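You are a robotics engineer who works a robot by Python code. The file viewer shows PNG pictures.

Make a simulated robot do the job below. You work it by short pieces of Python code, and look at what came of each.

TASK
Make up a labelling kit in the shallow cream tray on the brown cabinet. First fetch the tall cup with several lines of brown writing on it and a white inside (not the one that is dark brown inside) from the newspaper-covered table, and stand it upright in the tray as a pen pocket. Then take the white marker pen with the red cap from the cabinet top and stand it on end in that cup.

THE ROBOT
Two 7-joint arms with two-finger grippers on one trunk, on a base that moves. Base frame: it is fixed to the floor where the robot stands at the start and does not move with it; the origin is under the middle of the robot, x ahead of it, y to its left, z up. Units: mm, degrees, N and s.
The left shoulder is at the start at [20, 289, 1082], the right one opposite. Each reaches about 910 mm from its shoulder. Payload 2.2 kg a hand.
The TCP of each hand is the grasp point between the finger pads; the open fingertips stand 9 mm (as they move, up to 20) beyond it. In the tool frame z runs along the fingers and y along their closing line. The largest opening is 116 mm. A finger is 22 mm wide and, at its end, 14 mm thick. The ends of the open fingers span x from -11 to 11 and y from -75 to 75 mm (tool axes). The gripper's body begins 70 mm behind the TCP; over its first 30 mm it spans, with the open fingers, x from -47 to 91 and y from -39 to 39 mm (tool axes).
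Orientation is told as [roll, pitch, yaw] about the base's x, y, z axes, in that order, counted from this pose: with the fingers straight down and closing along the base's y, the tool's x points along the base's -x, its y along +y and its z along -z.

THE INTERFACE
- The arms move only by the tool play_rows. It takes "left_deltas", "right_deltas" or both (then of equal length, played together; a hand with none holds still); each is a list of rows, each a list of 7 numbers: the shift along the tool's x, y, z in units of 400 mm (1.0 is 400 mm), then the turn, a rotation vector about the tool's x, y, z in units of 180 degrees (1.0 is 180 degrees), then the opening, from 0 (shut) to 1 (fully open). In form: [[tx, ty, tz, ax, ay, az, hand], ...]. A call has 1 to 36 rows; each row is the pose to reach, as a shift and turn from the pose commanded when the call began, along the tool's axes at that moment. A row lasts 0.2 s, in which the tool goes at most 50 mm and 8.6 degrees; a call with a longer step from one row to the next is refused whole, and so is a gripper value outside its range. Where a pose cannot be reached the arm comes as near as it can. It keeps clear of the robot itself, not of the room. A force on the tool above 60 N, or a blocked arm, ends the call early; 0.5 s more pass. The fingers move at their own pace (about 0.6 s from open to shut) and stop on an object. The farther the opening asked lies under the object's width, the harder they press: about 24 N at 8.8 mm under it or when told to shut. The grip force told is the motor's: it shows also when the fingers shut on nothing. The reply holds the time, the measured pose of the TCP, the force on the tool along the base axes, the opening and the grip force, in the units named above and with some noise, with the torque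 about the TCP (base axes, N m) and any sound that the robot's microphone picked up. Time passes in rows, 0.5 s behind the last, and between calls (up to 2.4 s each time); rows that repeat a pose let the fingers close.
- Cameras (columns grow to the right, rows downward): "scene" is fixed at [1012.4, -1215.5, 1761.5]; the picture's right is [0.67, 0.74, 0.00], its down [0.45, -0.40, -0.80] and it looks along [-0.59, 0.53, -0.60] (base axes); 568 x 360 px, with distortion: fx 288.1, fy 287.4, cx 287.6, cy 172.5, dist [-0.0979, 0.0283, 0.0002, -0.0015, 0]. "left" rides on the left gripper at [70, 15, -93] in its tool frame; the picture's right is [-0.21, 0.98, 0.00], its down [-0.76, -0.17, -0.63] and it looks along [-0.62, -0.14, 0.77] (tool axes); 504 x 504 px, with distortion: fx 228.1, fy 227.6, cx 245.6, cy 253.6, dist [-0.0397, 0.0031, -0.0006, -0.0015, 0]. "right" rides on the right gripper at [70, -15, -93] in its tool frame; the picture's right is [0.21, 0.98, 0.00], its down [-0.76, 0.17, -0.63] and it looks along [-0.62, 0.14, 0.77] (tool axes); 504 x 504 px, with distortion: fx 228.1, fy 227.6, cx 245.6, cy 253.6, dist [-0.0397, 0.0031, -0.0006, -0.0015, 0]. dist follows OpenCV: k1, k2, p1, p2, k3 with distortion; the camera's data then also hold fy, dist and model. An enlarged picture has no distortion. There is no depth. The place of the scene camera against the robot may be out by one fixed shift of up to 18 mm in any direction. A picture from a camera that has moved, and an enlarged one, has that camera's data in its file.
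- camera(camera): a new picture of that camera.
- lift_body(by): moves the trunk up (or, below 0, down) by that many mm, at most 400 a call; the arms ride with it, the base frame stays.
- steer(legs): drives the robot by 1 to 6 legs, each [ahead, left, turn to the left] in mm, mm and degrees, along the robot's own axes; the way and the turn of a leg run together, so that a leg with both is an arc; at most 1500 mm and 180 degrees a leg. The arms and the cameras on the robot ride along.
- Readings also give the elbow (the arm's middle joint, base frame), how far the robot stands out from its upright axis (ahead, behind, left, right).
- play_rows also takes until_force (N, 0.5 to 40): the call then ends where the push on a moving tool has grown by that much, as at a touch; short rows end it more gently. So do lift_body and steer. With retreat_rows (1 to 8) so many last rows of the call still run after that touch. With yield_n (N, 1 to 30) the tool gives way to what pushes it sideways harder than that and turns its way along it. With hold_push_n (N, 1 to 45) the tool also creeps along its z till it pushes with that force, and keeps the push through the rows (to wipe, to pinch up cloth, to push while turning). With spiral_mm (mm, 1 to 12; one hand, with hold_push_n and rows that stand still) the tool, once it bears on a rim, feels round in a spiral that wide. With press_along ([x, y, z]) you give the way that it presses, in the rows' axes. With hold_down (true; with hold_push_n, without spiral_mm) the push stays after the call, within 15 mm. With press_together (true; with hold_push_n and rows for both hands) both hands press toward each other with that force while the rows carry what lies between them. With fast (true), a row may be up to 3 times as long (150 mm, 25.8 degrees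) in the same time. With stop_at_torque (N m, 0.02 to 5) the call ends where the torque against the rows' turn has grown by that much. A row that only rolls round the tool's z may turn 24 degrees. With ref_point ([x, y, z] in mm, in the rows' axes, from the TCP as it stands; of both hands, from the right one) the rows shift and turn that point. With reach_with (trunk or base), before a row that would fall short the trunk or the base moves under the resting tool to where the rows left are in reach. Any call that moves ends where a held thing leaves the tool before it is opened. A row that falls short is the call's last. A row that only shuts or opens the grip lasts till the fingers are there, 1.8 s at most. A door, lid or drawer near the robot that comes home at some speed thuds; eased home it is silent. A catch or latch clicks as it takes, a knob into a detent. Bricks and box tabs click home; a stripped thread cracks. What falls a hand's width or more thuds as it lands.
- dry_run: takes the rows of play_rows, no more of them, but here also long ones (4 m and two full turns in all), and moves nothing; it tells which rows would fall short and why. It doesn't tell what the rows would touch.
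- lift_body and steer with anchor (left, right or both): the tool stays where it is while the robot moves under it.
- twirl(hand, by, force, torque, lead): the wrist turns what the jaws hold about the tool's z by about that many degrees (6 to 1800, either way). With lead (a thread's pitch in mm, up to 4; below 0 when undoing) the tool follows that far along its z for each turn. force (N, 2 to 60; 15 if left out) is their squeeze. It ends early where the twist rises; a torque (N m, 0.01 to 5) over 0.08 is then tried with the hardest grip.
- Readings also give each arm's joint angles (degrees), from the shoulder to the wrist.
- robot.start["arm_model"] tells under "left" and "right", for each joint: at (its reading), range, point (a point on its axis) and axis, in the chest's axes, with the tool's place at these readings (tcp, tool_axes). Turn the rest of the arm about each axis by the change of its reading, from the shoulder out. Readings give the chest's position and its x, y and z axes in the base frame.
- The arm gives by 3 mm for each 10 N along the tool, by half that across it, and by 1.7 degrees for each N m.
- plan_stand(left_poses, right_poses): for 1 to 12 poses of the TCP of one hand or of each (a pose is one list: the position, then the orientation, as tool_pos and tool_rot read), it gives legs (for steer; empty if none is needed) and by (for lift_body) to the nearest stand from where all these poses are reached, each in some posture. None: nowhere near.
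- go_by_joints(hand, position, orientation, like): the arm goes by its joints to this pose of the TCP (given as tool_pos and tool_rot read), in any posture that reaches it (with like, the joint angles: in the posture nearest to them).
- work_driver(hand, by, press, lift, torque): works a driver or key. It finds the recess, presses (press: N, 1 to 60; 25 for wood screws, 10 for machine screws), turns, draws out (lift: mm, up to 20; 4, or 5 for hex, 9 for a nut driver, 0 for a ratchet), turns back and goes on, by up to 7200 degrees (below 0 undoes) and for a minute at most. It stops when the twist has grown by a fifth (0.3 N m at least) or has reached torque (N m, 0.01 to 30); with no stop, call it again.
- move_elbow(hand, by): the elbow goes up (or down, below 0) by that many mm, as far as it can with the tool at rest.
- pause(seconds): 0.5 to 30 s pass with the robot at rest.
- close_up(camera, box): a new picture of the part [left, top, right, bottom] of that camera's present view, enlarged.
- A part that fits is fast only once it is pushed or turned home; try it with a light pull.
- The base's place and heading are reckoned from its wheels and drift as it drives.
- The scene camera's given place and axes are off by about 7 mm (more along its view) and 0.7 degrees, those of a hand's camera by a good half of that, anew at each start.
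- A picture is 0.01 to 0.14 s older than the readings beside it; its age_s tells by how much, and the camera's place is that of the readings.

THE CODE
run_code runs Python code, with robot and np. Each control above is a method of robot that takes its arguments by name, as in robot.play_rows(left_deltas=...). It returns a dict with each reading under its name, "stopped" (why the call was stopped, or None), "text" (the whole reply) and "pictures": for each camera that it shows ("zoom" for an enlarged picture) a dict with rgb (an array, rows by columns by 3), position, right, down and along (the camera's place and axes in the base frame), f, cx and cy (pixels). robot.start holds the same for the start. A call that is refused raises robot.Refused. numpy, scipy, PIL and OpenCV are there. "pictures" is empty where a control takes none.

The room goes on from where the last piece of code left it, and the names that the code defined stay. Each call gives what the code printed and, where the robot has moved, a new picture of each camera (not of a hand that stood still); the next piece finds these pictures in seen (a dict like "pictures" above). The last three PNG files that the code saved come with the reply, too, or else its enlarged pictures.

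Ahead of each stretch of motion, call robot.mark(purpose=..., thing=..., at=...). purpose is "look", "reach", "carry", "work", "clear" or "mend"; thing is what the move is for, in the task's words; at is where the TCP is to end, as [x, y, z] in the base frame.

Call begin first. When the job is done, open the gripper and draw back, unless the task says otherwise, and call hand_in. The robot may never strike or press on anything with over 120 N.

Request:
begin()

```text
The code runs in /workdir/runs/start0.
clock: 0.0
left_tool_pos: [471.3, 51.4, 686.0]
left_tool_rot: [0.2, 0.0, 0.0]
left_ft_force: [0.1, -0.5, 0.3]
left_ft_torque: [-0.02, 0.01, -0.01]
left_grip_width: 114.5
left_grip_force: 0.1
left_joint angles: [111.8, -14.7, 22.8, 90.0, -37.8, -26.7, 56.7]
left_elbow: [356.7, 187.8, 1186.3]
right_tool_pos: [392.4, -264.8, 670.1]
right_tool_rot: [0.1, 0.0, -0.1]
right_ft_force: [0.2, -0.3, 0.6]
right_ft_torque: [-0.01, 0.05, 0.0]
right_grip_width: 114.5
right_grip_force: 0.1
right_joint angles: [116.4, -3.4, 1.6, 116.7, -6.2, 0.6, 10.0]
right_elbow: [356.4, -265.4, 1211.6]
trunk travel left (down, up): [-225.0, 265.0]
robot x, y, heading: [-2.0, -0.9, 0.1]
stands out: [528.0, 304.0, 357.0, 350.0]
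chest position: [3.7, -0.7, 1081.7]
chest axes: [[1.0, 0.0, -0.0045], [0.0, 1.0, 0.0012], [0.0045, -0.0012, 1.0]]
at 0 s; pictures: scene, right, left
```

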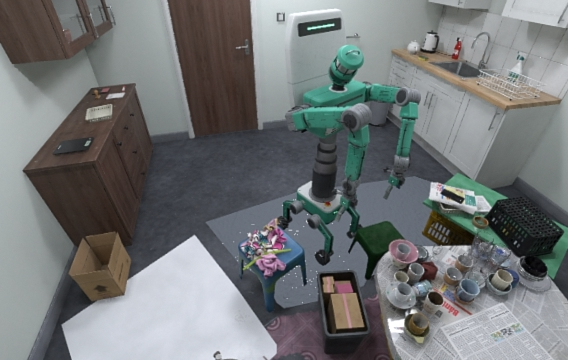

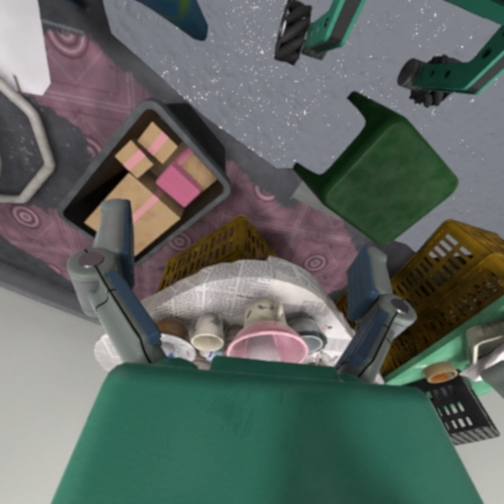

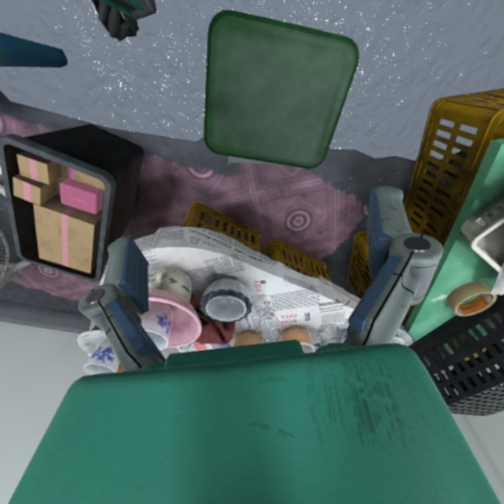

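```python
from PIL import Image
import json
def save(p,name,scale=1):
    im=Image.fromarray(np.asarray(p['rgb']).astype('uint8'))
    if scale!=1: im=im.resize((int(im.width*scale),int(im.height*scale)),Image.LANCZOS)
    im.save(name)
print(robot.start.keys())
r=robot.close_up(camera='scene',box=[370,220,568,360]); save(r['pictures']['zoom'],'a.png'); z1=r['pictures']['zoom']
print({k:v for k,v in z1.items() if k!='rgb'}, z1['rgb'].shape)
r=robot.close_up(camera='scene',box=[20,70,160,180]); save(r['pictures']['zoom'],'b.png'); z2=r['pictures']['zoom']
print(robot.start['arm_model'])
print({k:v for k,v in robot.start['pictures']['scene'].items() if k!='rgb'})
print({k:v for k,v in robot.start['pictures']['left'].items() if k!='rgb'})
```

```text
dict_keys(['stopped', 'text', 'clock', 'left_tool_pos', 'left_tool_rot', 'left_ft_force', 'left_ft_torque', 'left_grip_width', 'left_grip_force', 'left_joint angles', 'left_elbow', 'right_tool_pos', 'right_tool_rot', 'right_ft_force', 'right_ft_torque', 'right_grip_width', 'right_grip_force', 'right_joint angles', 'right_elbow', 'trunk travel left (down, up)', 'robot x, y, heading', 'stands out', 'chest position', 'chest axes', 'pictures', 'arm_model'])
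{'position': array([ 1012.4, -1215.5,  1761.5]), 'right': array([0.6703, 0.7421, 0.    ]), 'down': array([ 0.4482, -0.4048, -0.797 ]), 'along': array([-0.5915,  0.5342, -0.6039]), 'f': 653.0, 'cx': -159.7, 'cy': -109.2, 'age_s': 0.093} (357, 568, 3)
{'left': {'at': [111.79, -14.66, 22.82, 90.01, -37.81, -26.67, 56.73], 'range': [[-66.0, 170.0], [-23.0, 147.0], [-147.0, 147.0], [2.0, 144.0], [-164.0, 164.0], [-115.0, 115.0], [-172.0, 172.0]], 'point': [[15.1, 216.9, -0.7], [15.1, 289.8, -0.8], [113.0, 262.3, 38.9], [349.5, 186.1, 103.6], [404.9, 137.8, 19.2], [463.2, 51.8, -184.3], [463.7, 51.7, -239.3]], 'axis': [[0.0, -1.0, 0.0012], [-0.3754, 0.0011, 0.9268], [-0.8967, 0.2526, -0.3635], [0.3618, 0.8914, -0.273], [-0.2548, 0.3763, 0.8908], [-0.8356, -0.5493, -0.007], [-0.0093, 0.0013, 1.0]], 'slides': [False, False, False, False, False, False, False], 'tcp': [465.1, 51.5, -391.9], 'tool_axes': [[-1.0, -0.0008, -0.0093], [-0.0008, 1.0, -0.0014], [0.0093, -0.0013, -1.0]]}, 'right': {'at': [116.39, -3.39, 1.6, 116.73, -6.22, 0.59, 9.96], 'range': [[-66.0, 170.0], [-23.0, 147.0], [-147.0, 147.0], [2.0, 144.0], [-164.0, 164.0], [-115.0, 115.0], [-172.0, 172.0]], 'point': [[15.1, -214.4, -0.2], [15.1, -287.3, -0.2], [112.6, -280.8, 48.7], [353.9, -264.8, 134.8], [384.8, -263.0, 27.2], [384.3, -263.7, -201.2], [384.8, -263.7, -256.2]], 'axis': [[0.0, -1.0, 0.0012], [0.4485, -0.001, -0.8938], [0.8922, 0.0596, 0.4477], [-0.0653, 0.9979, -0.0027], [-0.0022, -0.0028, -1.0], [0.173, -0.9849, 0.0024], [0.0079, -0.0011, -1.0]], 'slides': [False, False, False, False, False, False, False], 'tcp': [386.0, -263.9, -408.9], 'tool_axes': [[-1.0, 0.0, -0.0079], [0.0, 1.0, -0.0011], [0.0079, -0.0011, -1.0]]}}
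{'position': array([ 1012.4, -1215.5,  1761.5]), 'right': array([0.6703, 0.7421, 0.    ]), 'down': array([ 0.4482, -0.4048, -0.797 ]), 'along': array([-0.5915,  0.5342, -0.6039]), 'f': 288.1, 'cx': 287.6, 'cy': 172.5, 'fy': 287.4, 'dist': array([-0.0979,  0.0283,  0.0002, -0.0015,  0.    ]), 'model': 'radial', 'age_s': 0.093}
{'position': array([401.2,  64.4, 779.7]), 'right': array([0.2144, 0.9768, 0.0018]), 'down': array([ 0.7572, -0.1674,  0.6314]), 'along': array([ 0.617 , -0.134 , -0.7755]), 'f': 228.1, 'cx': 245.6, 'cy': 253.6, 'fy': 227.6, 'dist': array([-0.0397,  0.0031, -0.0006, -0.0015,  0.    ]), 'model': 'radial', 'age_s': 0.098}
at 0 s; pictures: a.png, b.png
```

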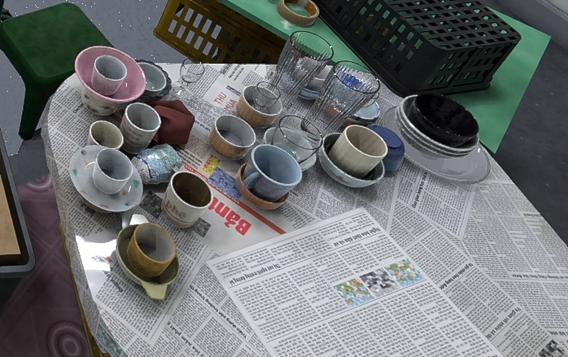

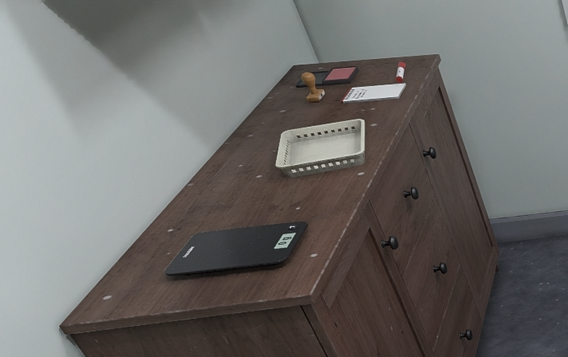

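```python
r=robot.close_up(camera='scene',box=[385,250,455,320]); z3=r['pictures']['zoom']; save(z3,'a.png',2)
r=robot.close_up(camera='scene',box=[80,78,140,128]); z4=r['pictures']['zoom']; save(z4,'b.png',2)
r=robot.close_up(camera='right',box=[130,270,350,380]); z5=r['pictures']['zoom']; save(z5,'c.png',2)
for z in (z3,z4,z5): print({k:v for k,v in z.items() if k!='rgb'}, z['rgb'].shape)
```

```text
{'position': array([ 1012.4, -1215.5,  1761.5]), 'right': array([0.6703, 0.7421, 0.    ]), 'down': array([ 0.4482, -0.4048, -0.797 ]), 'along': array([-0.5915,  0.5342, -0.6039]), 'f': 1334.4, 'cx': -357.0, 'cy': -366.9, 'age_s': 0.093} (357, 568, 3)
{'position': array([ 1012.4, -1215.5,  1761.5]), 'right': array([0.6703, 0.7421, 0.    ]), 'down': array([ 0.4482, -0.4048, -0.797 ]), 'along': array([-0.5915,  0.5342, -0.6039]), 'f': 1901.0, 'cx': 1504.5, 'cy': 659.6, 'age_s': 0.093} (357, 568, 3)
{'position': array([ 322.4, -279. ,  763.9]), 'right': array([-0.2154,  0.9765,  0.0023]), 'down': array([0.7573, 0.1655, 0.6318]), 'along': array([ 0.6165,  0.1378, -0.7752]), 'f': 511.2, 'cx': 264.2, 'cy': 88.2, 'age_s': 0.115} (504, 504, 3)
at 0 s; pictures: a.png, b.png, c.png
```

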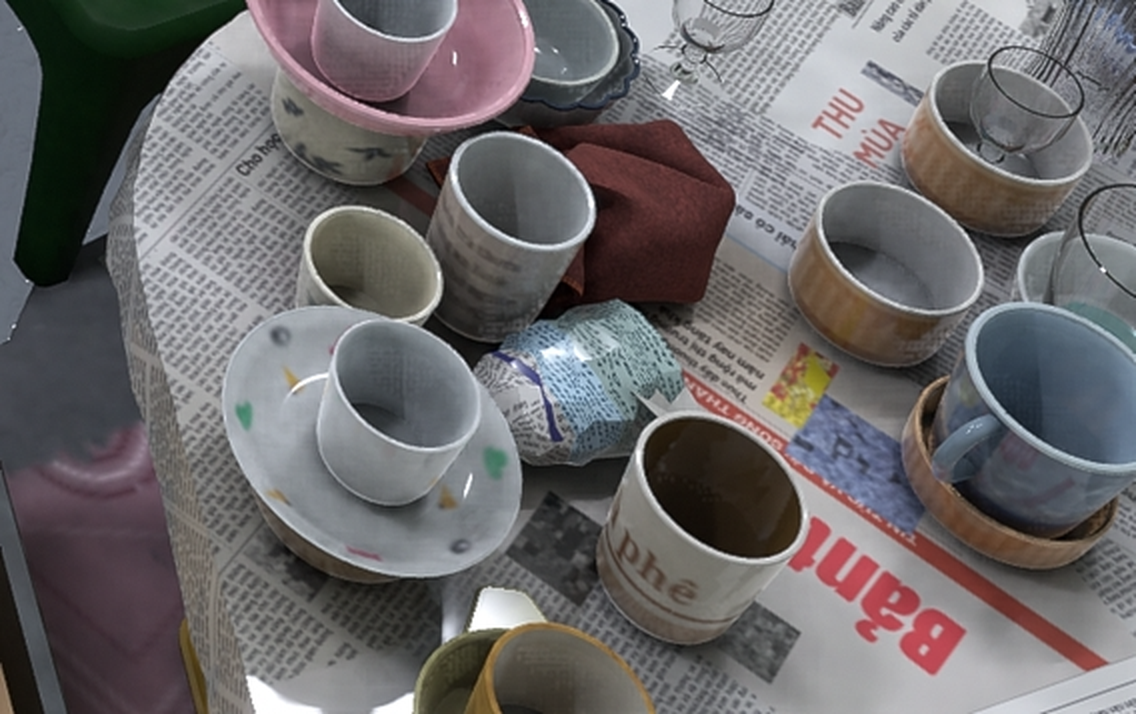

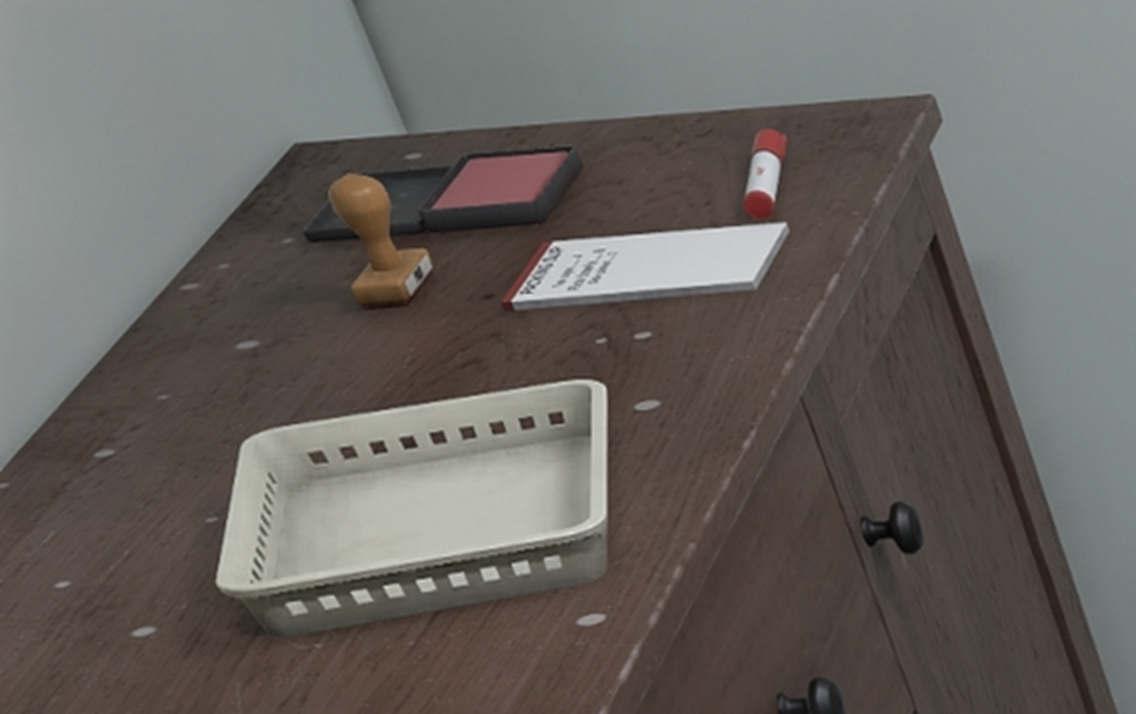

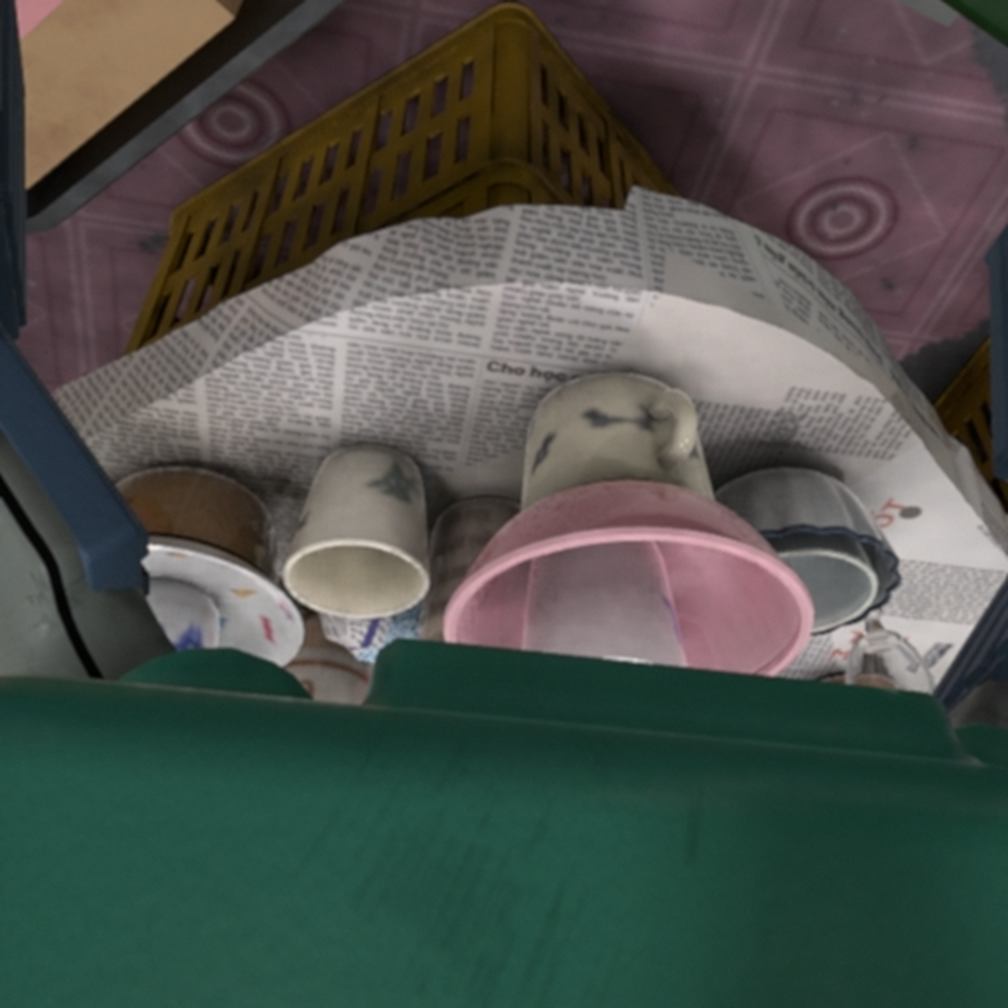

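```python
import cv2
from scipy.spatial.transform import Rotation as Rot
def ray(p,u,v):
    if 'dist' in p and p.get('dist') is not None:
        K=np.array([[p['f'],0,p['cx']],[0,p.get('fy',p['f']),p['cy']],[0,0,1]])
        x,y=cv2.undistortPoints(np.array([[[u,v]]],float),K,np.array(p['dist'],float))[0,0]
    else:
        x=(u-p['cx'])/p['f']; y=(v-p['cy'])/p['f']
    d=np.array(p['along'])+x*np.array(p['right'])+y*np.array(p['down'])
    return np.array(p['position'],float), d/np.linalg.norm(d)
def hit(p,u,v,z):
    o,d=ray(p,u,v); return o+d*(z-o[2])/d[2]
def proj(p,P):
    q=np.array(P,float)-np.array(p['position'])
    x=q@np.array(p['right'])/(q@np.array(p['along'])); y=q@np.array(p['down'])/(q@np.array(p['along']))
    if 'dist' in p and p.get('dist') is not None:
        k1,k2,p1,p2,k3=p['dist']; r2=x*x+y*y; s=1+k1*r2+k2*r2*r2+k3*r2**3
        x,y=x*s+2*p1*x*y+p2*(r2+2*x*x), y*s+p1*(r2+2*y*y)+2*p2*x*y
    return np.array([p['f']*x+p['cx'], p.get('fy',p['f'])*y+p['cy']]).T
def tri(*rays):
    A=np.zeros((3,3));b=np.zeros(3)
    for o,d in rays:
        M=np.eye(3)-np.outer(d,d);A+=M;b+=M@o
    P=np.linalg.solve(A,b)
    return P,[round(float(np.linalg.norm(np.cross(P-o,d))),1) for o,d in rays]
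np.set_printoptions(precision=1,suppress=True)
print('small cream cup rim',tri(ray(z3,372/2,266/2),ray(z5,357/2,578/2)))
print('pink bowl rim',tri(ray(z1,111,74),ray(z5,628/2,612/2)))
print('Cho',tri(ray(z3,243/2,168/2),ray(z5,490/2,367/2)))
r=robot.close_up(camera='scene',box=[402,258,432,288]); z6=r['pictures']['zoom']; save(z6,'a.png',2)
r=robot.close_up(camera='left',box=[70,220,330,380]); z7=r['pictures']['zoom']; save(z7,'b.png',2)
r=robot.close_up(camera='scene',box=[440,235,530,315]); z8=r['pictures']['zoom']; save(z8,'c.png',2)
```

```text
small cream cup rim (array([ 801.2, -258.7,  498.7]), [0.8, 0.8])
pink bowl rim (array([ 734.7, -141.4,  538.1]), [1.9, 1.9])
Cho (array([ 708.4, -210.5,  434.6]), [2.7, 2.7])
at 0 s; pictures: a.png, b.png, c.png
```

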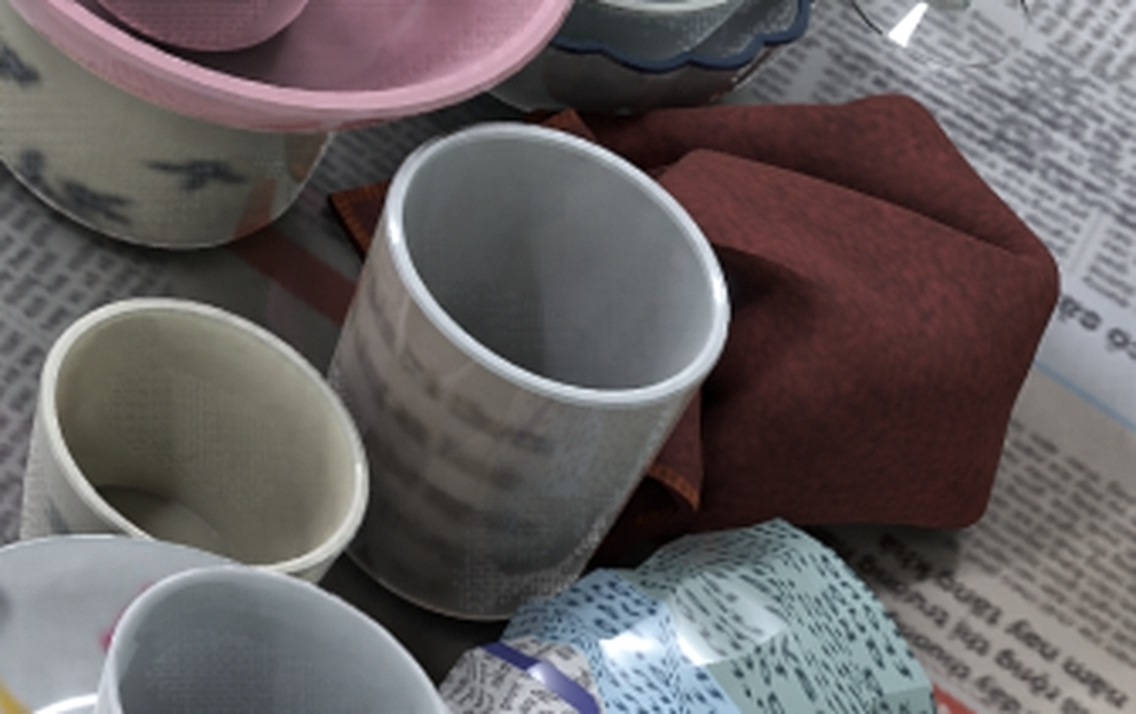

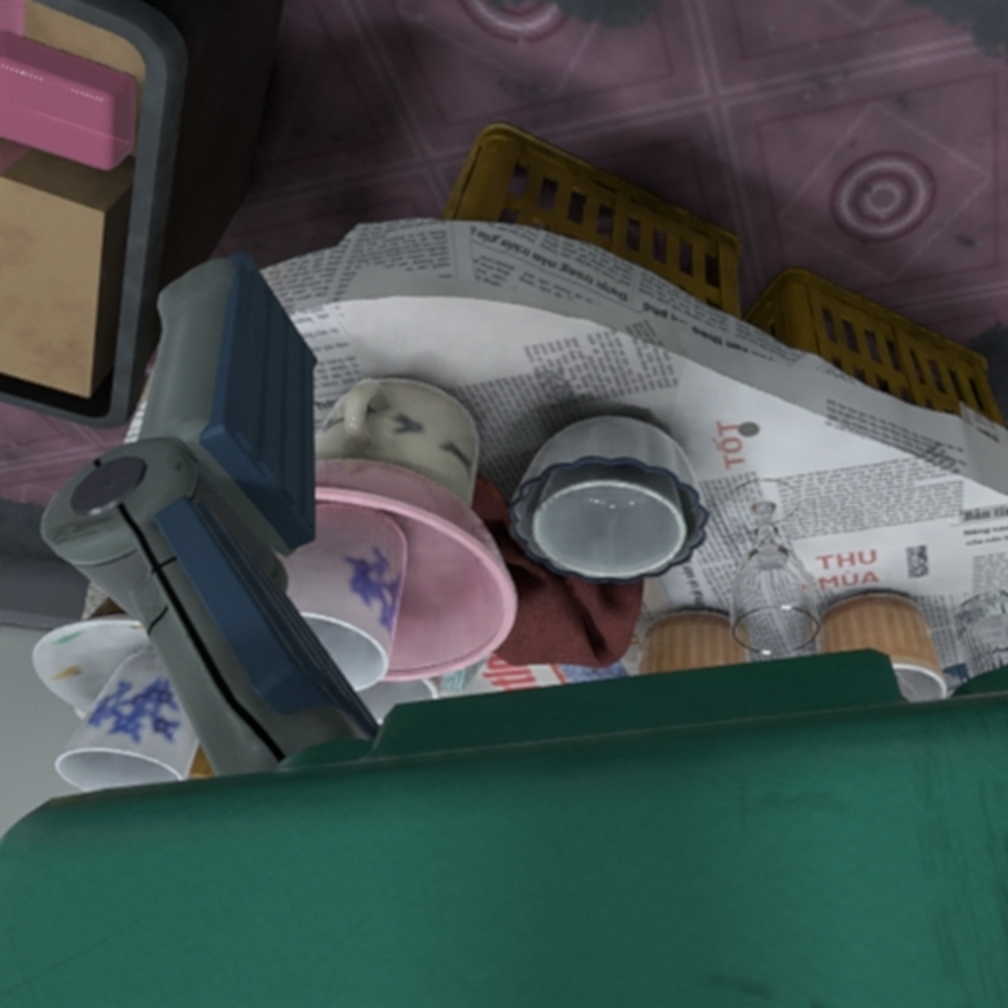

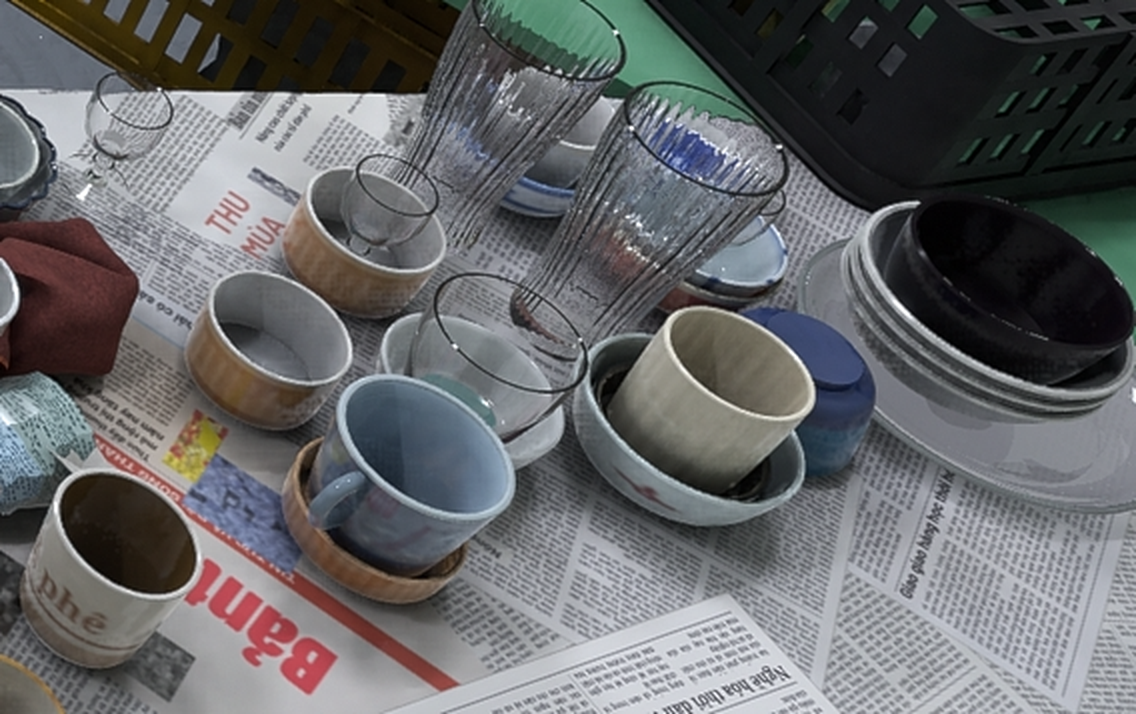

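```python
from scipy.optimize import least_squares
def circ(p,pts,z,s=2):
    P=np.array([hit(p,(u+.5)/s-.5,(v+.5)/s-.5,z)[:2] for u,v in pts])
    c=P.mean(0)
    r=least_squares(lambda a:np.linalg.norm(P-a[:2],axis=1)-a[2],[c[0],c[1],30])
    return r.x, round(float(np.abs(r.fun).max()),1)
print('THU T', tri(ray(z3,819/2,128/2),ray(z7,824/2,556/2)))
print('blue label', tri(ray(z8,272/2,184/2),ray(z7,917/2,560/2)))
rim=[(500,122),(430,145),(385,215),(410,300),(500,375),(610,405),(690,380),(729,305),(700,220),(610,150)]
for z in (500,510,520,530): print(z,circ(z6,rim,z))
base=[(335,565),(380,595),(430,613),(490,619)]
for z in (430,435,440): print('base',z,circ(z6,base,z), [hit(z6,u/2,v/2,z) for u,v in base])
print('small',circ(z6,[(140,297),(70,325),(39,400),(75,490),(280,575),(345,545),(369,480),(330,385),(240,320)],499))
print('pink',circ(z1,[(75,62),(92,46),(120,52),(146,80),(135,100),(112,102),(85,85)],540,1))
print('cup in pink',tri(ray(z1,110.5,67),ray(z7,318/2,650/2)))
print('cup in saucer',tri(ray(z3,407/2,385/2),ray(z7,128/2,768/2)))
print('saucer',tri(ray(z3,372/2,442/2),ray(z5,170/2,610/2)))
print('brown in',circ(z3,[(636,460),(660,420),(710,412),(780,455),(808,515),(790,555),(740,563),(670,525)],510))
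print('wrapped',hit(z3,580/2,370/2,465),'cloth',hit(z3,650/2,200/2,460))
```

```text
THU T (array([913.4,  58.6, 428. ]), [8.5, 8.5])
blue label (array([928.1, 120.4, 430.2]), [8.1, 8.1])
500 (array([ 831.9, -157.6,   36.8]), 1.5)
510 (array([ 833.3, -166. ,   36.5]), 1.5)
520 (array([ 834.7, -174.4,   36.2]), 1.4)
530 (array([ 836.2, -182.8,   36. ]), 1.4)
base 430 (array([ 829.5, -176.6,   35.2]), 0.1) [array([ 827.2, -211.8,  430. ]), array([ 837.9, -211. ,  430. ]), array([ 847.9, -206.7,  430. ]), array([ 857.8, -197.9,  430. ])]
base 435 (array([ 830.2, -180.5,   35.1]), 0.1) [array([ 827.9, -215.5,  435. ]), array([ 838.6, -214.8,  435. ]), array([ 848.5, -210.5,  435. ]), array([ 858.4, -201.7,  435. ])]
base 440 (array([ 830.9, -184.4,   35. ]), 0.1) [array([ 828.6, -219.3,  440. ]), array([ 839.2, -218.6,  440. ]), array([ 849.1, -214.3,  440. ]), array([ 858.9, -205.5,  440. ])]
small (array([ 800.9, -256.8,   34.7]), 0.6)
pink (array([ 732.6, -140.1,   76.5]), 3.2)
cup in pink (array([ 725.8, -166.8,  576.3]), [11.3, 11.3])
cup in saucer (array([ 847.9, -357.2,  558. ]), [11.3, 11.3])
saucer (array([ 851.7, -347.9,  499.5]), [1.5, 1.5])
brown in (array([ 978.5, -247.9,   38.3]), 1.0)
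wrapped [ 899.7 -206.4  465. ] cloth [876.6 -77.5 460. ]
at 0 s; pictures: none, as the robot has not moved
```

```python
r=robot.close_up(camera='scene',box=[220,170,440,360]); z9=r['pictures']['zoom']; save(z9,'a.png',2)
r=robot.close_up(camera='scene',box=[0,70,260,320]); z10=r['pictures']['zoom']; save(z10,'b.png',2)
S=robot.start['pictures']
im=np.hstack([S['right']['rgb'],S['left']['rgb']]); save({'rgb':im},'c.png',1.5)
print(robot.plan_stand(right_poses=[[832,-178,515,0,0,0],[832,-178,700,0,0,0]]))
print(robot.plan_stand(left_poses=[[832,-178,515,0,0,0],[832,-178,700,0,0,0]]))
```

```text
{'stopped': None, 'text': 'legs: [[150.0, -75.0, 0.0], [0.0, 0.0, 30.0]]\nby: -200.0', 'legs': [[150.0, -75.0, 0.0], [0.0, 0.0, 30.0]], 'by': -200.0, 'pictures': {}}
{'stopped': None, 'text': 'legs: [[150.0, -75.0, 0.0], [0.0, 0.0, -60.0]]\nby: -100.0', 'legs': [[150.0, -75.0, 0.0], [0.0, 0.0, -60.0]], 'by': -100.0, 'pictures': {}}
at 0 s; pictures: scene, a.png, b.png, c.png
```

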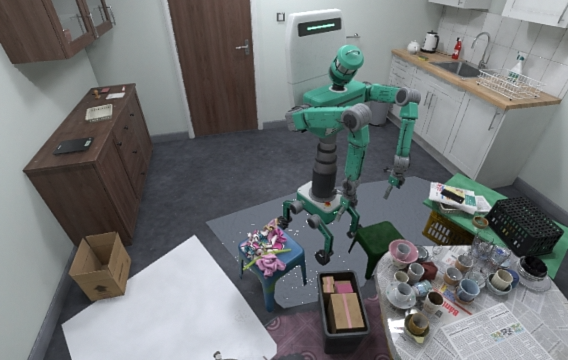

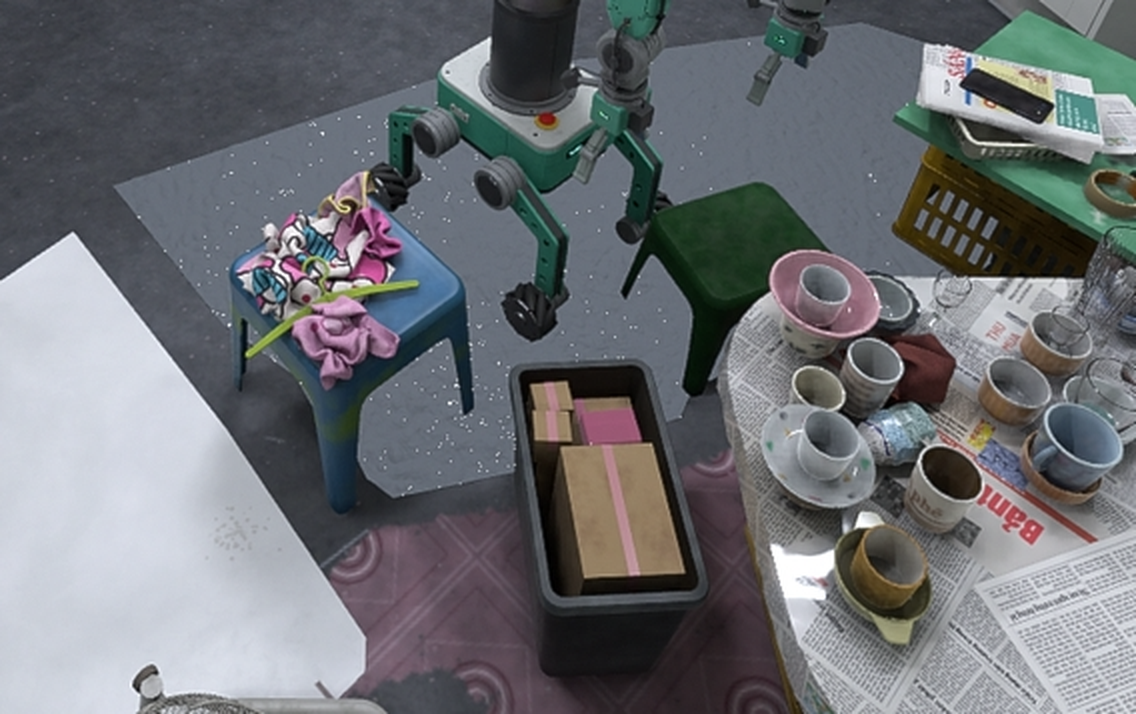

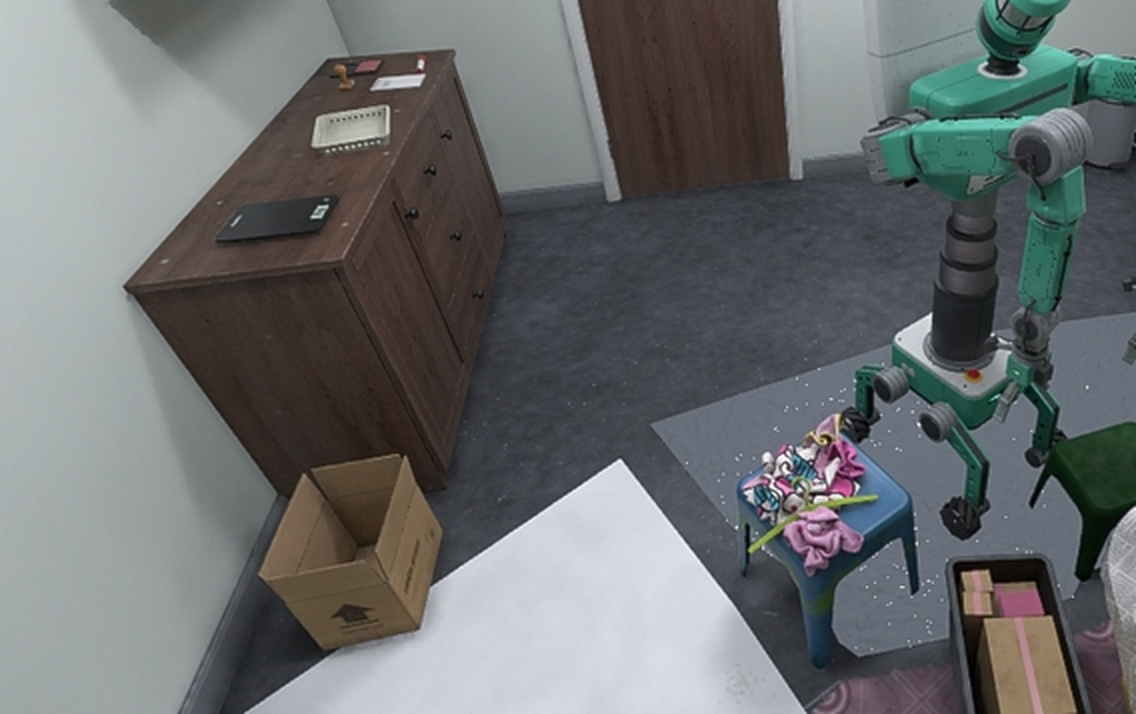

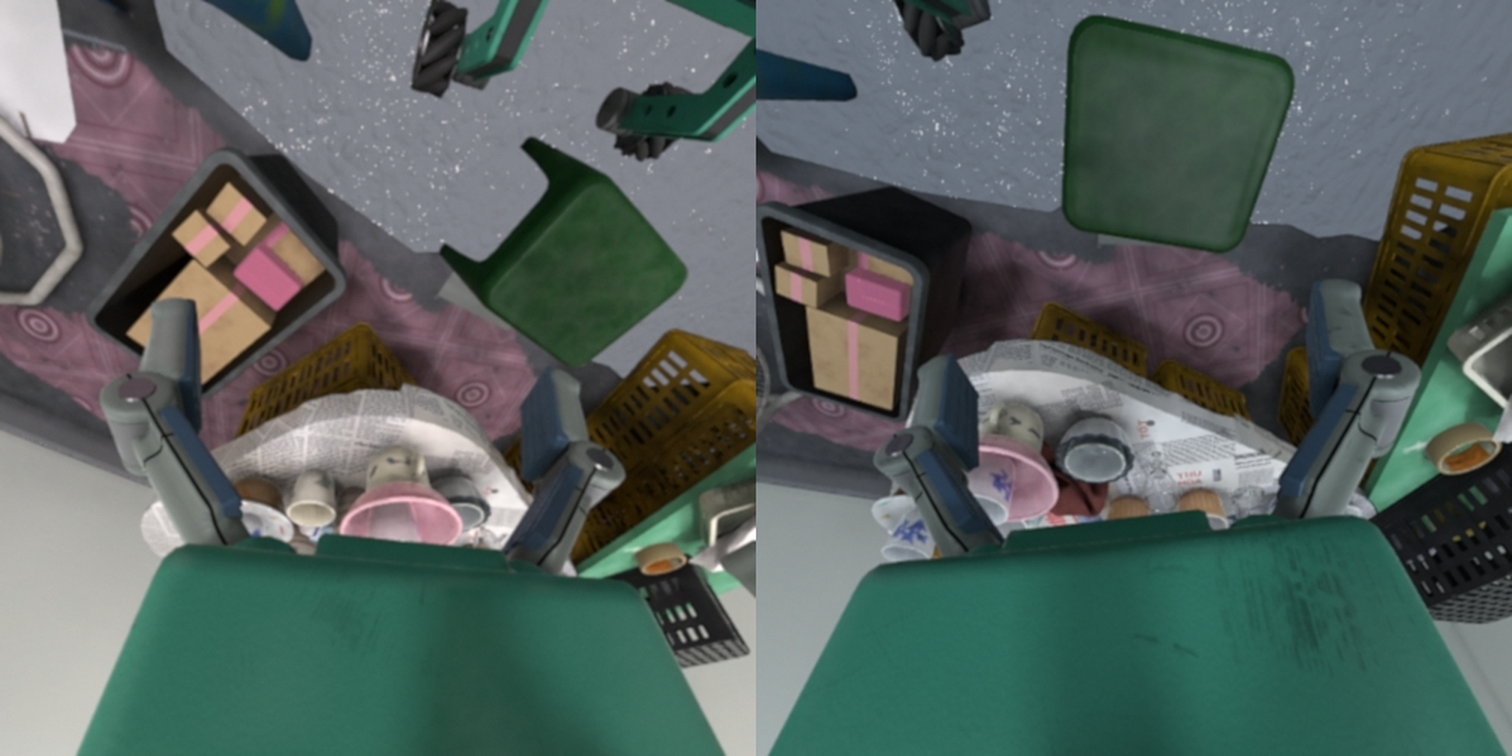

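```python
R0,L0=S['right'],S['left']
def rr(u,v): return ray(R0,u/1.5,v/1.5)
def lr(u,v): return ray(L0,(u-756)/1.5,v/1.5)
def hz(r,z): o,d=r; return o+d*(z-o[2])/d[2]
def s9(u,v): return ray(z9,u/2,v/2)
def s10(u,v): return ray(z10,u/2,v/2)
print('green legs',hz(s9(624,296),0),hz(rr(527,142),0),hz(s9(692,393),0),hz(rr(443,248),0))
print('green top corner',tri(s9(765,184),lr(1290,62),rr(688,270)))
for uv in [(1075,20),(1290,62),(1235,250),(1065,225)]: print(' top',hz(lr(*uv),270))
print('blue legs',hz(s9(468,412),0),hz(rr(305,57),0),hz(lr(855,88),0),hz(s9(340,512),0),hz(s9(240,390),0))
print('bin rim',tri(s9(515,367),rr(228,150)),tri(s9(643,361),rr(347,283),lr(925,262)),tri(s9(545,608),rr(90,322)), tri(s9(705,600),lr(905,418)))
print('bin floor',hz(rr(275,155),0),hz(lr(895,187),0),hz(lr(970,225),0),hz(s9(545,672),0))
print('wheel FR',tri(s9(528,312),rr(440,48)),'FL',hz(rr(645,135),50),'RR',hz(s9(385,187),50))
print('wheel FR front', hz(rr(428,96),50),hz(rr(412,88),50),'FL front',hz(rr(645,160),50))
print('table edge',[hz(s9(*uv),432) for uv in [(730,340),(735,400),(770,295),(900,277),(1080,277),(760,540)]])
print('cab floor',hz(s10(445,488),0),hz(s10(507,238),0),hz(s10(283,497),0))
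for z in (800,850,900,950): print(z,[hz(s10(*uv),z) for uv in [(343,260),(454,50),(125,287),(327,57)]])
print('box',[hz(s10(*uv),0) for uv in [(322,650),(420,630),(443,535)]])
print('door',hz(s10(620,200),0),hz(s10(790,180),0))
print('sheet',hz(s10(620,460),0),hz(s10(805,713),0),hz(s10(430,585),0))
```

```text
green legs [332.5  15.9  -0. ] [303.5  23.3   0. ] [560.3 -66.2   0. ] [526.6 -63.6   0. ]
green top corner (array([412.5, 296.2, 208.9]), [23.9, 22.1, 7.6])
 top [314.9  31.5 270. ]
 top [396.8 257.1 270. ]
 top [598.8 189.5 270. ]
 top [512.2 -44.6 270. ]
blue legs [ 300.7 -412.7    0. ] [ 275.7 -394.2    0. ] [ 261.5 -393.4    0. ] [ 285.4 -711.1    0. ] [ -25.5 -705.3    0. ]
bin rim (array([ 402. , -429.1,  279. ]), [7.2, 7.2]) (array([ 529.6, -262.3,  275.4]), [13.1, 4.1, 15.8]) (array([ 687.7, -666. ,  275.9]), [0.6, 0.6]) (array([ 817.8, -499.4,  271. ]), [11.7, 11.7])
bin floor [ 428.7 -434.4    0. ] [ 420.8 -418.6   -0. ] [ 525.  -303.1    0. ] [ 689.3 -632.7    0. ]
wheel FR (array([ 225.2, -177. ,   16.8]), [8.3, 8.3]) FL [243.6 203.2  50. ] RR [-198.  -183.4   50. ]
wheel FR front [ 283.8 -185.6   50. ] [ 279.7 -214.    50. ] FL front [276.6 229.1  50. ]
table edge [array([ 657.4, -231. ,  432. ]), array([ 719.2, -311.5,  432. ]), array([ 652.7, -113.4,  432. ]), array([773.6,  72.6, 432. ]), array([967.6, 287.4, 432. ]), array([ 852.8, -457.7,  432. ])]
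cab floor [ -837.3 -1182.1     0. ] [-2028.2  -539.2     0. ] [-1112.9 -1534.3     0. ]
800 [array([ -802.9, -1152.5,   800. ]), array([-2025.9,  -502.8,   800. ]), array([-1001.2, -1522.3,   800. ]), array([-2255.6,  -863.9,   800. ])]
850 [array([ -708.5, -1155.8,   850. ]), array([-1867.9,  -539.9,   850. ]), array([ -896.5, -1506.3,   850. ]), array([-2085.6,  -882.2,   850. ])]
900 [array([ -614.1, -1159.1,   900. ]), array([-1709.9,  -577. ,   900. ]), array([ -791.8, -1490.4,   900. ]), array([-1915.7,  -900.5,   900. ])]
950 [array([ -519.7, -1162.4,   950. ]), array([-1551.9,  -614. ,   950. ]), array([ -687.1, -1474.4,   950. ]), array([-1745.7,  -918.8,   950. ])]
box [array([ -538.9, -1560.2,     0. ]), array([ -435.3, -1371.7,     0. ]), array([ -677.4, -1239.5,     0. ])]
door [-1998.6   -30.      0. ] [-1626.    664.9     0. ]
sheet [-594.8 -759.7    0. ] [ 342.  -798.2    0. ] [ -544.9 -1314.4     0. ]
at 0 s; pictures: none, as the robot has not moved
```

```python
r=robot.close_up(camera='scene',box=[265,170,405,285]); z11=r['pictures']['zoom']; save(z11,'a.png',2)
r=robot.close_up(camera='right',box=[250,0,504,254]); z12=r['pictures']['zoom']; save(z12,'b.png',2)
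r=robot.close_up(camera='left',box=[0,0,260,200]); z13=r['pictures']['zoom']; save(z13,'c.png',2)
```

```text
at 0 s; pictures: a.png, b.png, c.png
```

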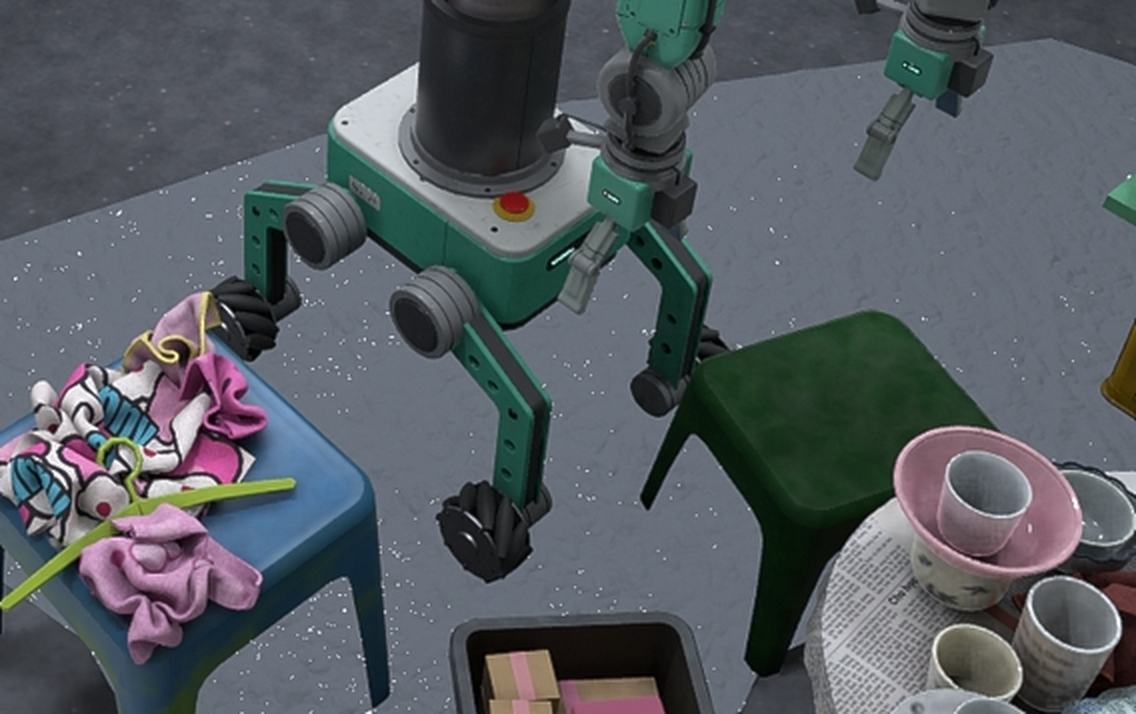

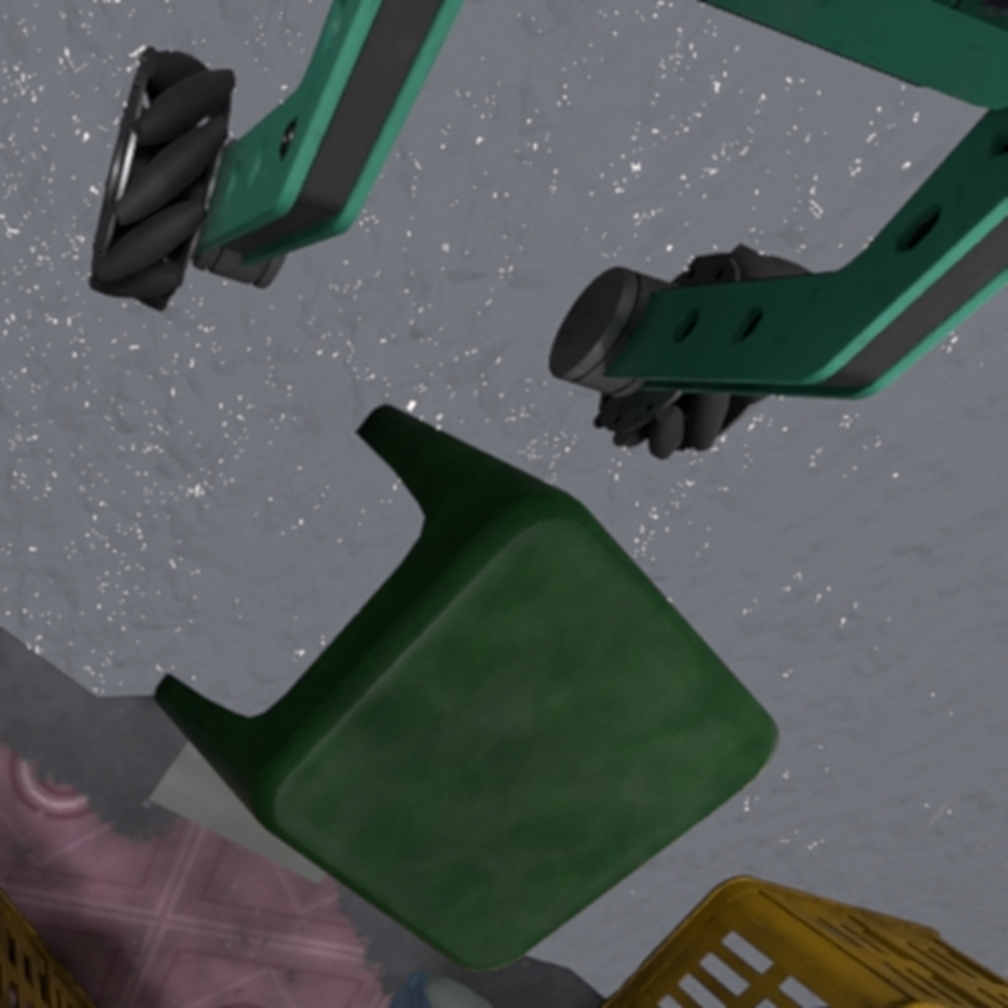

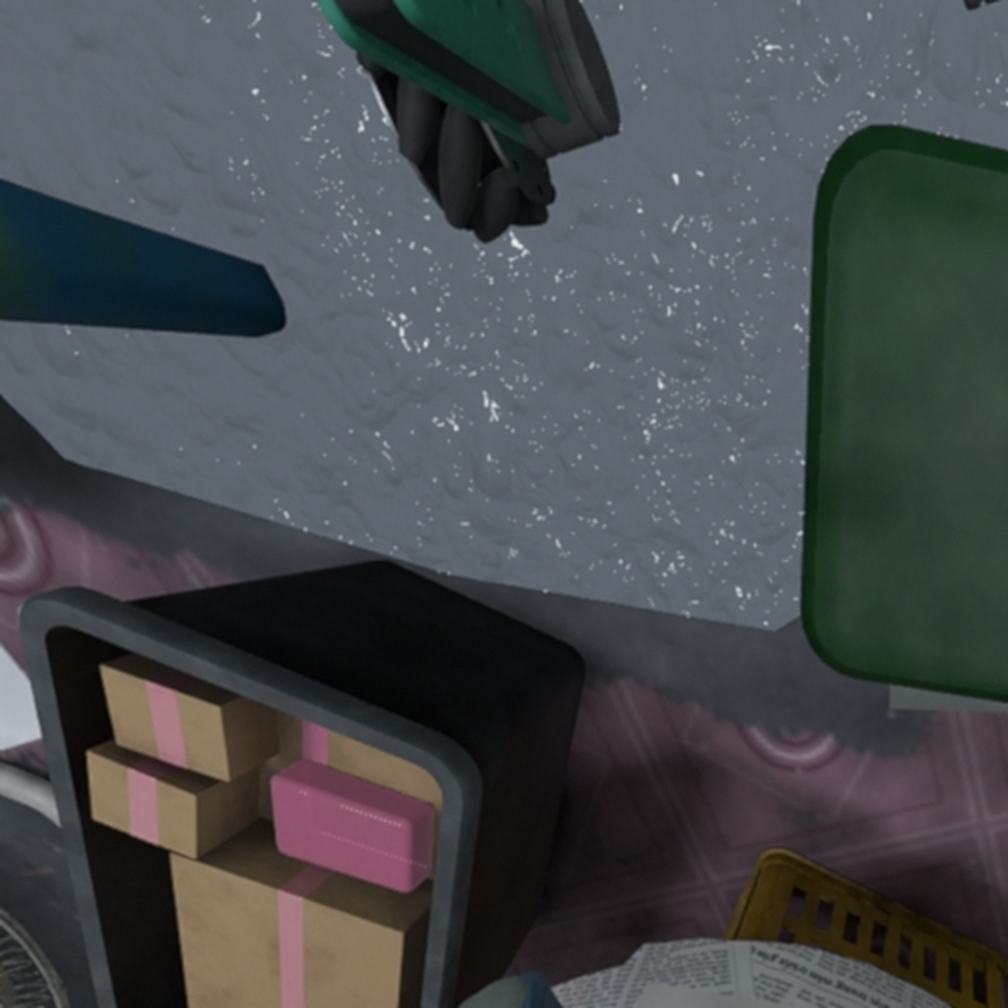

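```python
def s11(u,v): return ray(z11,u/2,v/2)
def r12(u,v): return ray(z12,u/2,v/2)
def l13(u,v): return ray(z13,u/2,v/2)
print('FR motor end', tri(r12(275,262),l13(600,75)), 'FR wheel front', tri(r12(162,308),l13(548,215)))
print('FL motor', tri(r12(592,322),s11(652,392)))
print('FR knee',tri(r12(350,228),s11(549,400)),'FL knee',tri(r12(880,392),s11(711,275)))
print('FR hub',tri(r12(118,175),s11(467,537)))
print('body corner low',hz(r12(985,105),250),hz(r12(700,0),250))
for z in (300,350,400): print(z,'body top',hz(s11(510,262),z),hz(s11(328,125),z))
print('stool top',tri(r12(555,505),l13(850,150)),tri(r12(275,805),l13(820,660)),tri(r12(778,735),lr(1292,62)))
print('stool legs',hz(r12(385,405),0),hz(r12(357,430),0),hz(r12(160,680),0))
print('blue leg',hz(l13(265,265),0),hz(l13(283,325),0))
for z in (250,300,350,400): print(z,'blue top',[hz(s9(*uv),z) for uv in [(462,285),(330,385),(232,265),(370,200)]])
print('bin',hz(l13(385,562),0),hz(l13(583,665),0),hz(l13(40,592),275),hz(l13(470,755),275))
AM=robot.start['arm_model']
p=np.array(AM['right']['point']);print(np.linalg.norm(p[3]-p[1]),np.linalg.norm(p[5]-p[3]),np.linalg.norm(p[5]-AM['right']['tcp']))
```

```text
FR motor end (array([ 237.5, -104.2,   71.9]), [8.1, 8.1]) FR wheel front (array([ 276.8, -165.5,   60.3]), [4.2, 4.2])
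FL motor (array([221.5, 158.2,  -3.2]), [8.3, 8.3])
FR knee (array([ 247.5, -108.4,  218.8]), [6.7, 6.7]) FL knee (array([231.9, 241.3, 168.1]), [0.2, 0.2])
FR hub (array([ 231.2, -209.5,   42.9]), [6.2, 6.2])
body corner low [153.1 125.3 250. ] [154.7 -16.4 250. ]
300 body top [125.1 -37.3 300. ] [-197.2  -26.4  300. ]
350 body top [155.4 -77.6 350. ] [-155.8  -67.1  350. ]
400 body top [ 185.8 -117.9  400. ] [-114.4 -107.8  400. ]
stool top (array([320.5,  37.2, 256.8]), [2.8, 2.8]) (array([513.2, -39.2, 265.5]), [0.2, 0.2]) (array([400.9, 266.3, 248.7]), [4.0, 4.0])
stool legs [293.8  27.7   0. ] [312.6  14.7   0. ] [522.9 -68.    0. ]
blue leg [ 242.1 -389.     0. ] [ 272.1 -399.5    0. ]
250 blue top [array([ 216.9, -357.8,  250. ]), array([ 214.1, -661.9,  250. ]), array([-100.3, -641.8,  250. ]), array([ -50.4, -348.7,  250. ])]
300 blue top [array([ 243.3, -386.2,  300. ]), array([ 240.5, -680.2,  300. ]), array([ -63.5, -660.7,  300. ]), array([ -15.3, -377.4,  300. ])]
350 blue top [array([ 269.6, -414.5,  350. ]), array([ 266.9, -698.5,  350. ]), array([ -26.7, -679.7,  350. ]), array([  19.9, -406.1,  350. ])]
400 blue top [array([ 295.9, -442.9,  400. ]), array([ 293.3, -716.8,  400. ]), array([  10.1, -698.7,  400. ]), array([  55. , -434.8,  400. ])]
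bin [ 419.7 -423.9    0. ] [ 529.5 -302.2    0. ] [ 385.1 -446.9  275. ] [ 517.4 -267.7  275. ]
365.39935686861844 337.37422841705023 207.70705332270254
at 0 s; pictures: none, as the robot has not moved
```

```python
from scipy.spatial import cKDTree
def outline(poly,step=5):
    poly=np.array(poly,float);out=[]
    for a,b in zip(poly,np.roll(poly,-1,0)):
        n=max(2,int(np.linalg.norm(b-a)/step)); out+=list(a+(b-a)*np.arange(n)[:,None]/n)
    return np.array(out)
def rect(x0,x1,y0,y1): return [(x0,y0),(x1,y0),(x1,y1),(x0,y1)]
obs={'green':[(292,22),(530,-72),(622,195),(385,285)],'blue':rect(-55,285,-715,-383),'bin':[(380,-440),(520,-258),(825,-500),(688,-672)],'table':[(630,-230),(630,-100),(770,90),(900,-200),(710,-330)]}
OP=np.vstack([outline(v) for v in obs.values()]);T=cKDTree(OP)
parts=[rect(-160,160,-115,115)]
for sx in (1,-1):
    for sy in (1,-1):
        parts+= [rect(sx*175,sx*285,sy*158,sy*218),rect(sx*200,sx*262,sy*98,sy*160),rect(sx*40,sx*260,sy*110,sy*160),rect(sx*50,sx*160,sy*110,sy*195)]
BP=np.vstack([outline(p,10) for p in parts])
def R2(a): a=np.radians(a);return np.array([[np.cos(a),-np.sin(a)],[np.sin(a),np.cos(a)]])
def clear(x,y,h): return T.query(BP@R2(h).T+[x,y])[0].min()
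res=[]
for h in range(10,41,2):
    for x in range(30,170,10):
        for y in range(-110,10,10):
            sh=R2(h)@[20,-289]+[x,y]; d=np.linalg.norm(sh-[828,-178])
            if d<660: res.append((round(clear(x,y,h)),round(d),x,y,h))
for dm in (660,640,620,600,580):
    print(dm,sorted([r for r in res if r[1]<dm],reverse=True)[:3])
```

```text
660 [(45, 655, 70, -50, 20), (43, 655, 60, -50, 22), (42, 657, 70, -60, 20)]
640 [(35, 635, 80, -50, 22), (32, 625, 90, -50, 22), (31, 637, 80, -60, 22)]
620 [(26, 616, 100, -50, 22), (23, 616, 90, -50, 24), (22, 618, 100, -60, 22)]
600 [(15, 596, 110, -50, 24), (12, 586, 120, -50, 24), (10, 598, 110, -60, 24)]
580 [(6, 577, 130, -50, 24), (4, 567, 140, -50, 24), (3, 579, 130, -60, 24)]
at 0 s; pictures: none, as the robot has not moved
```

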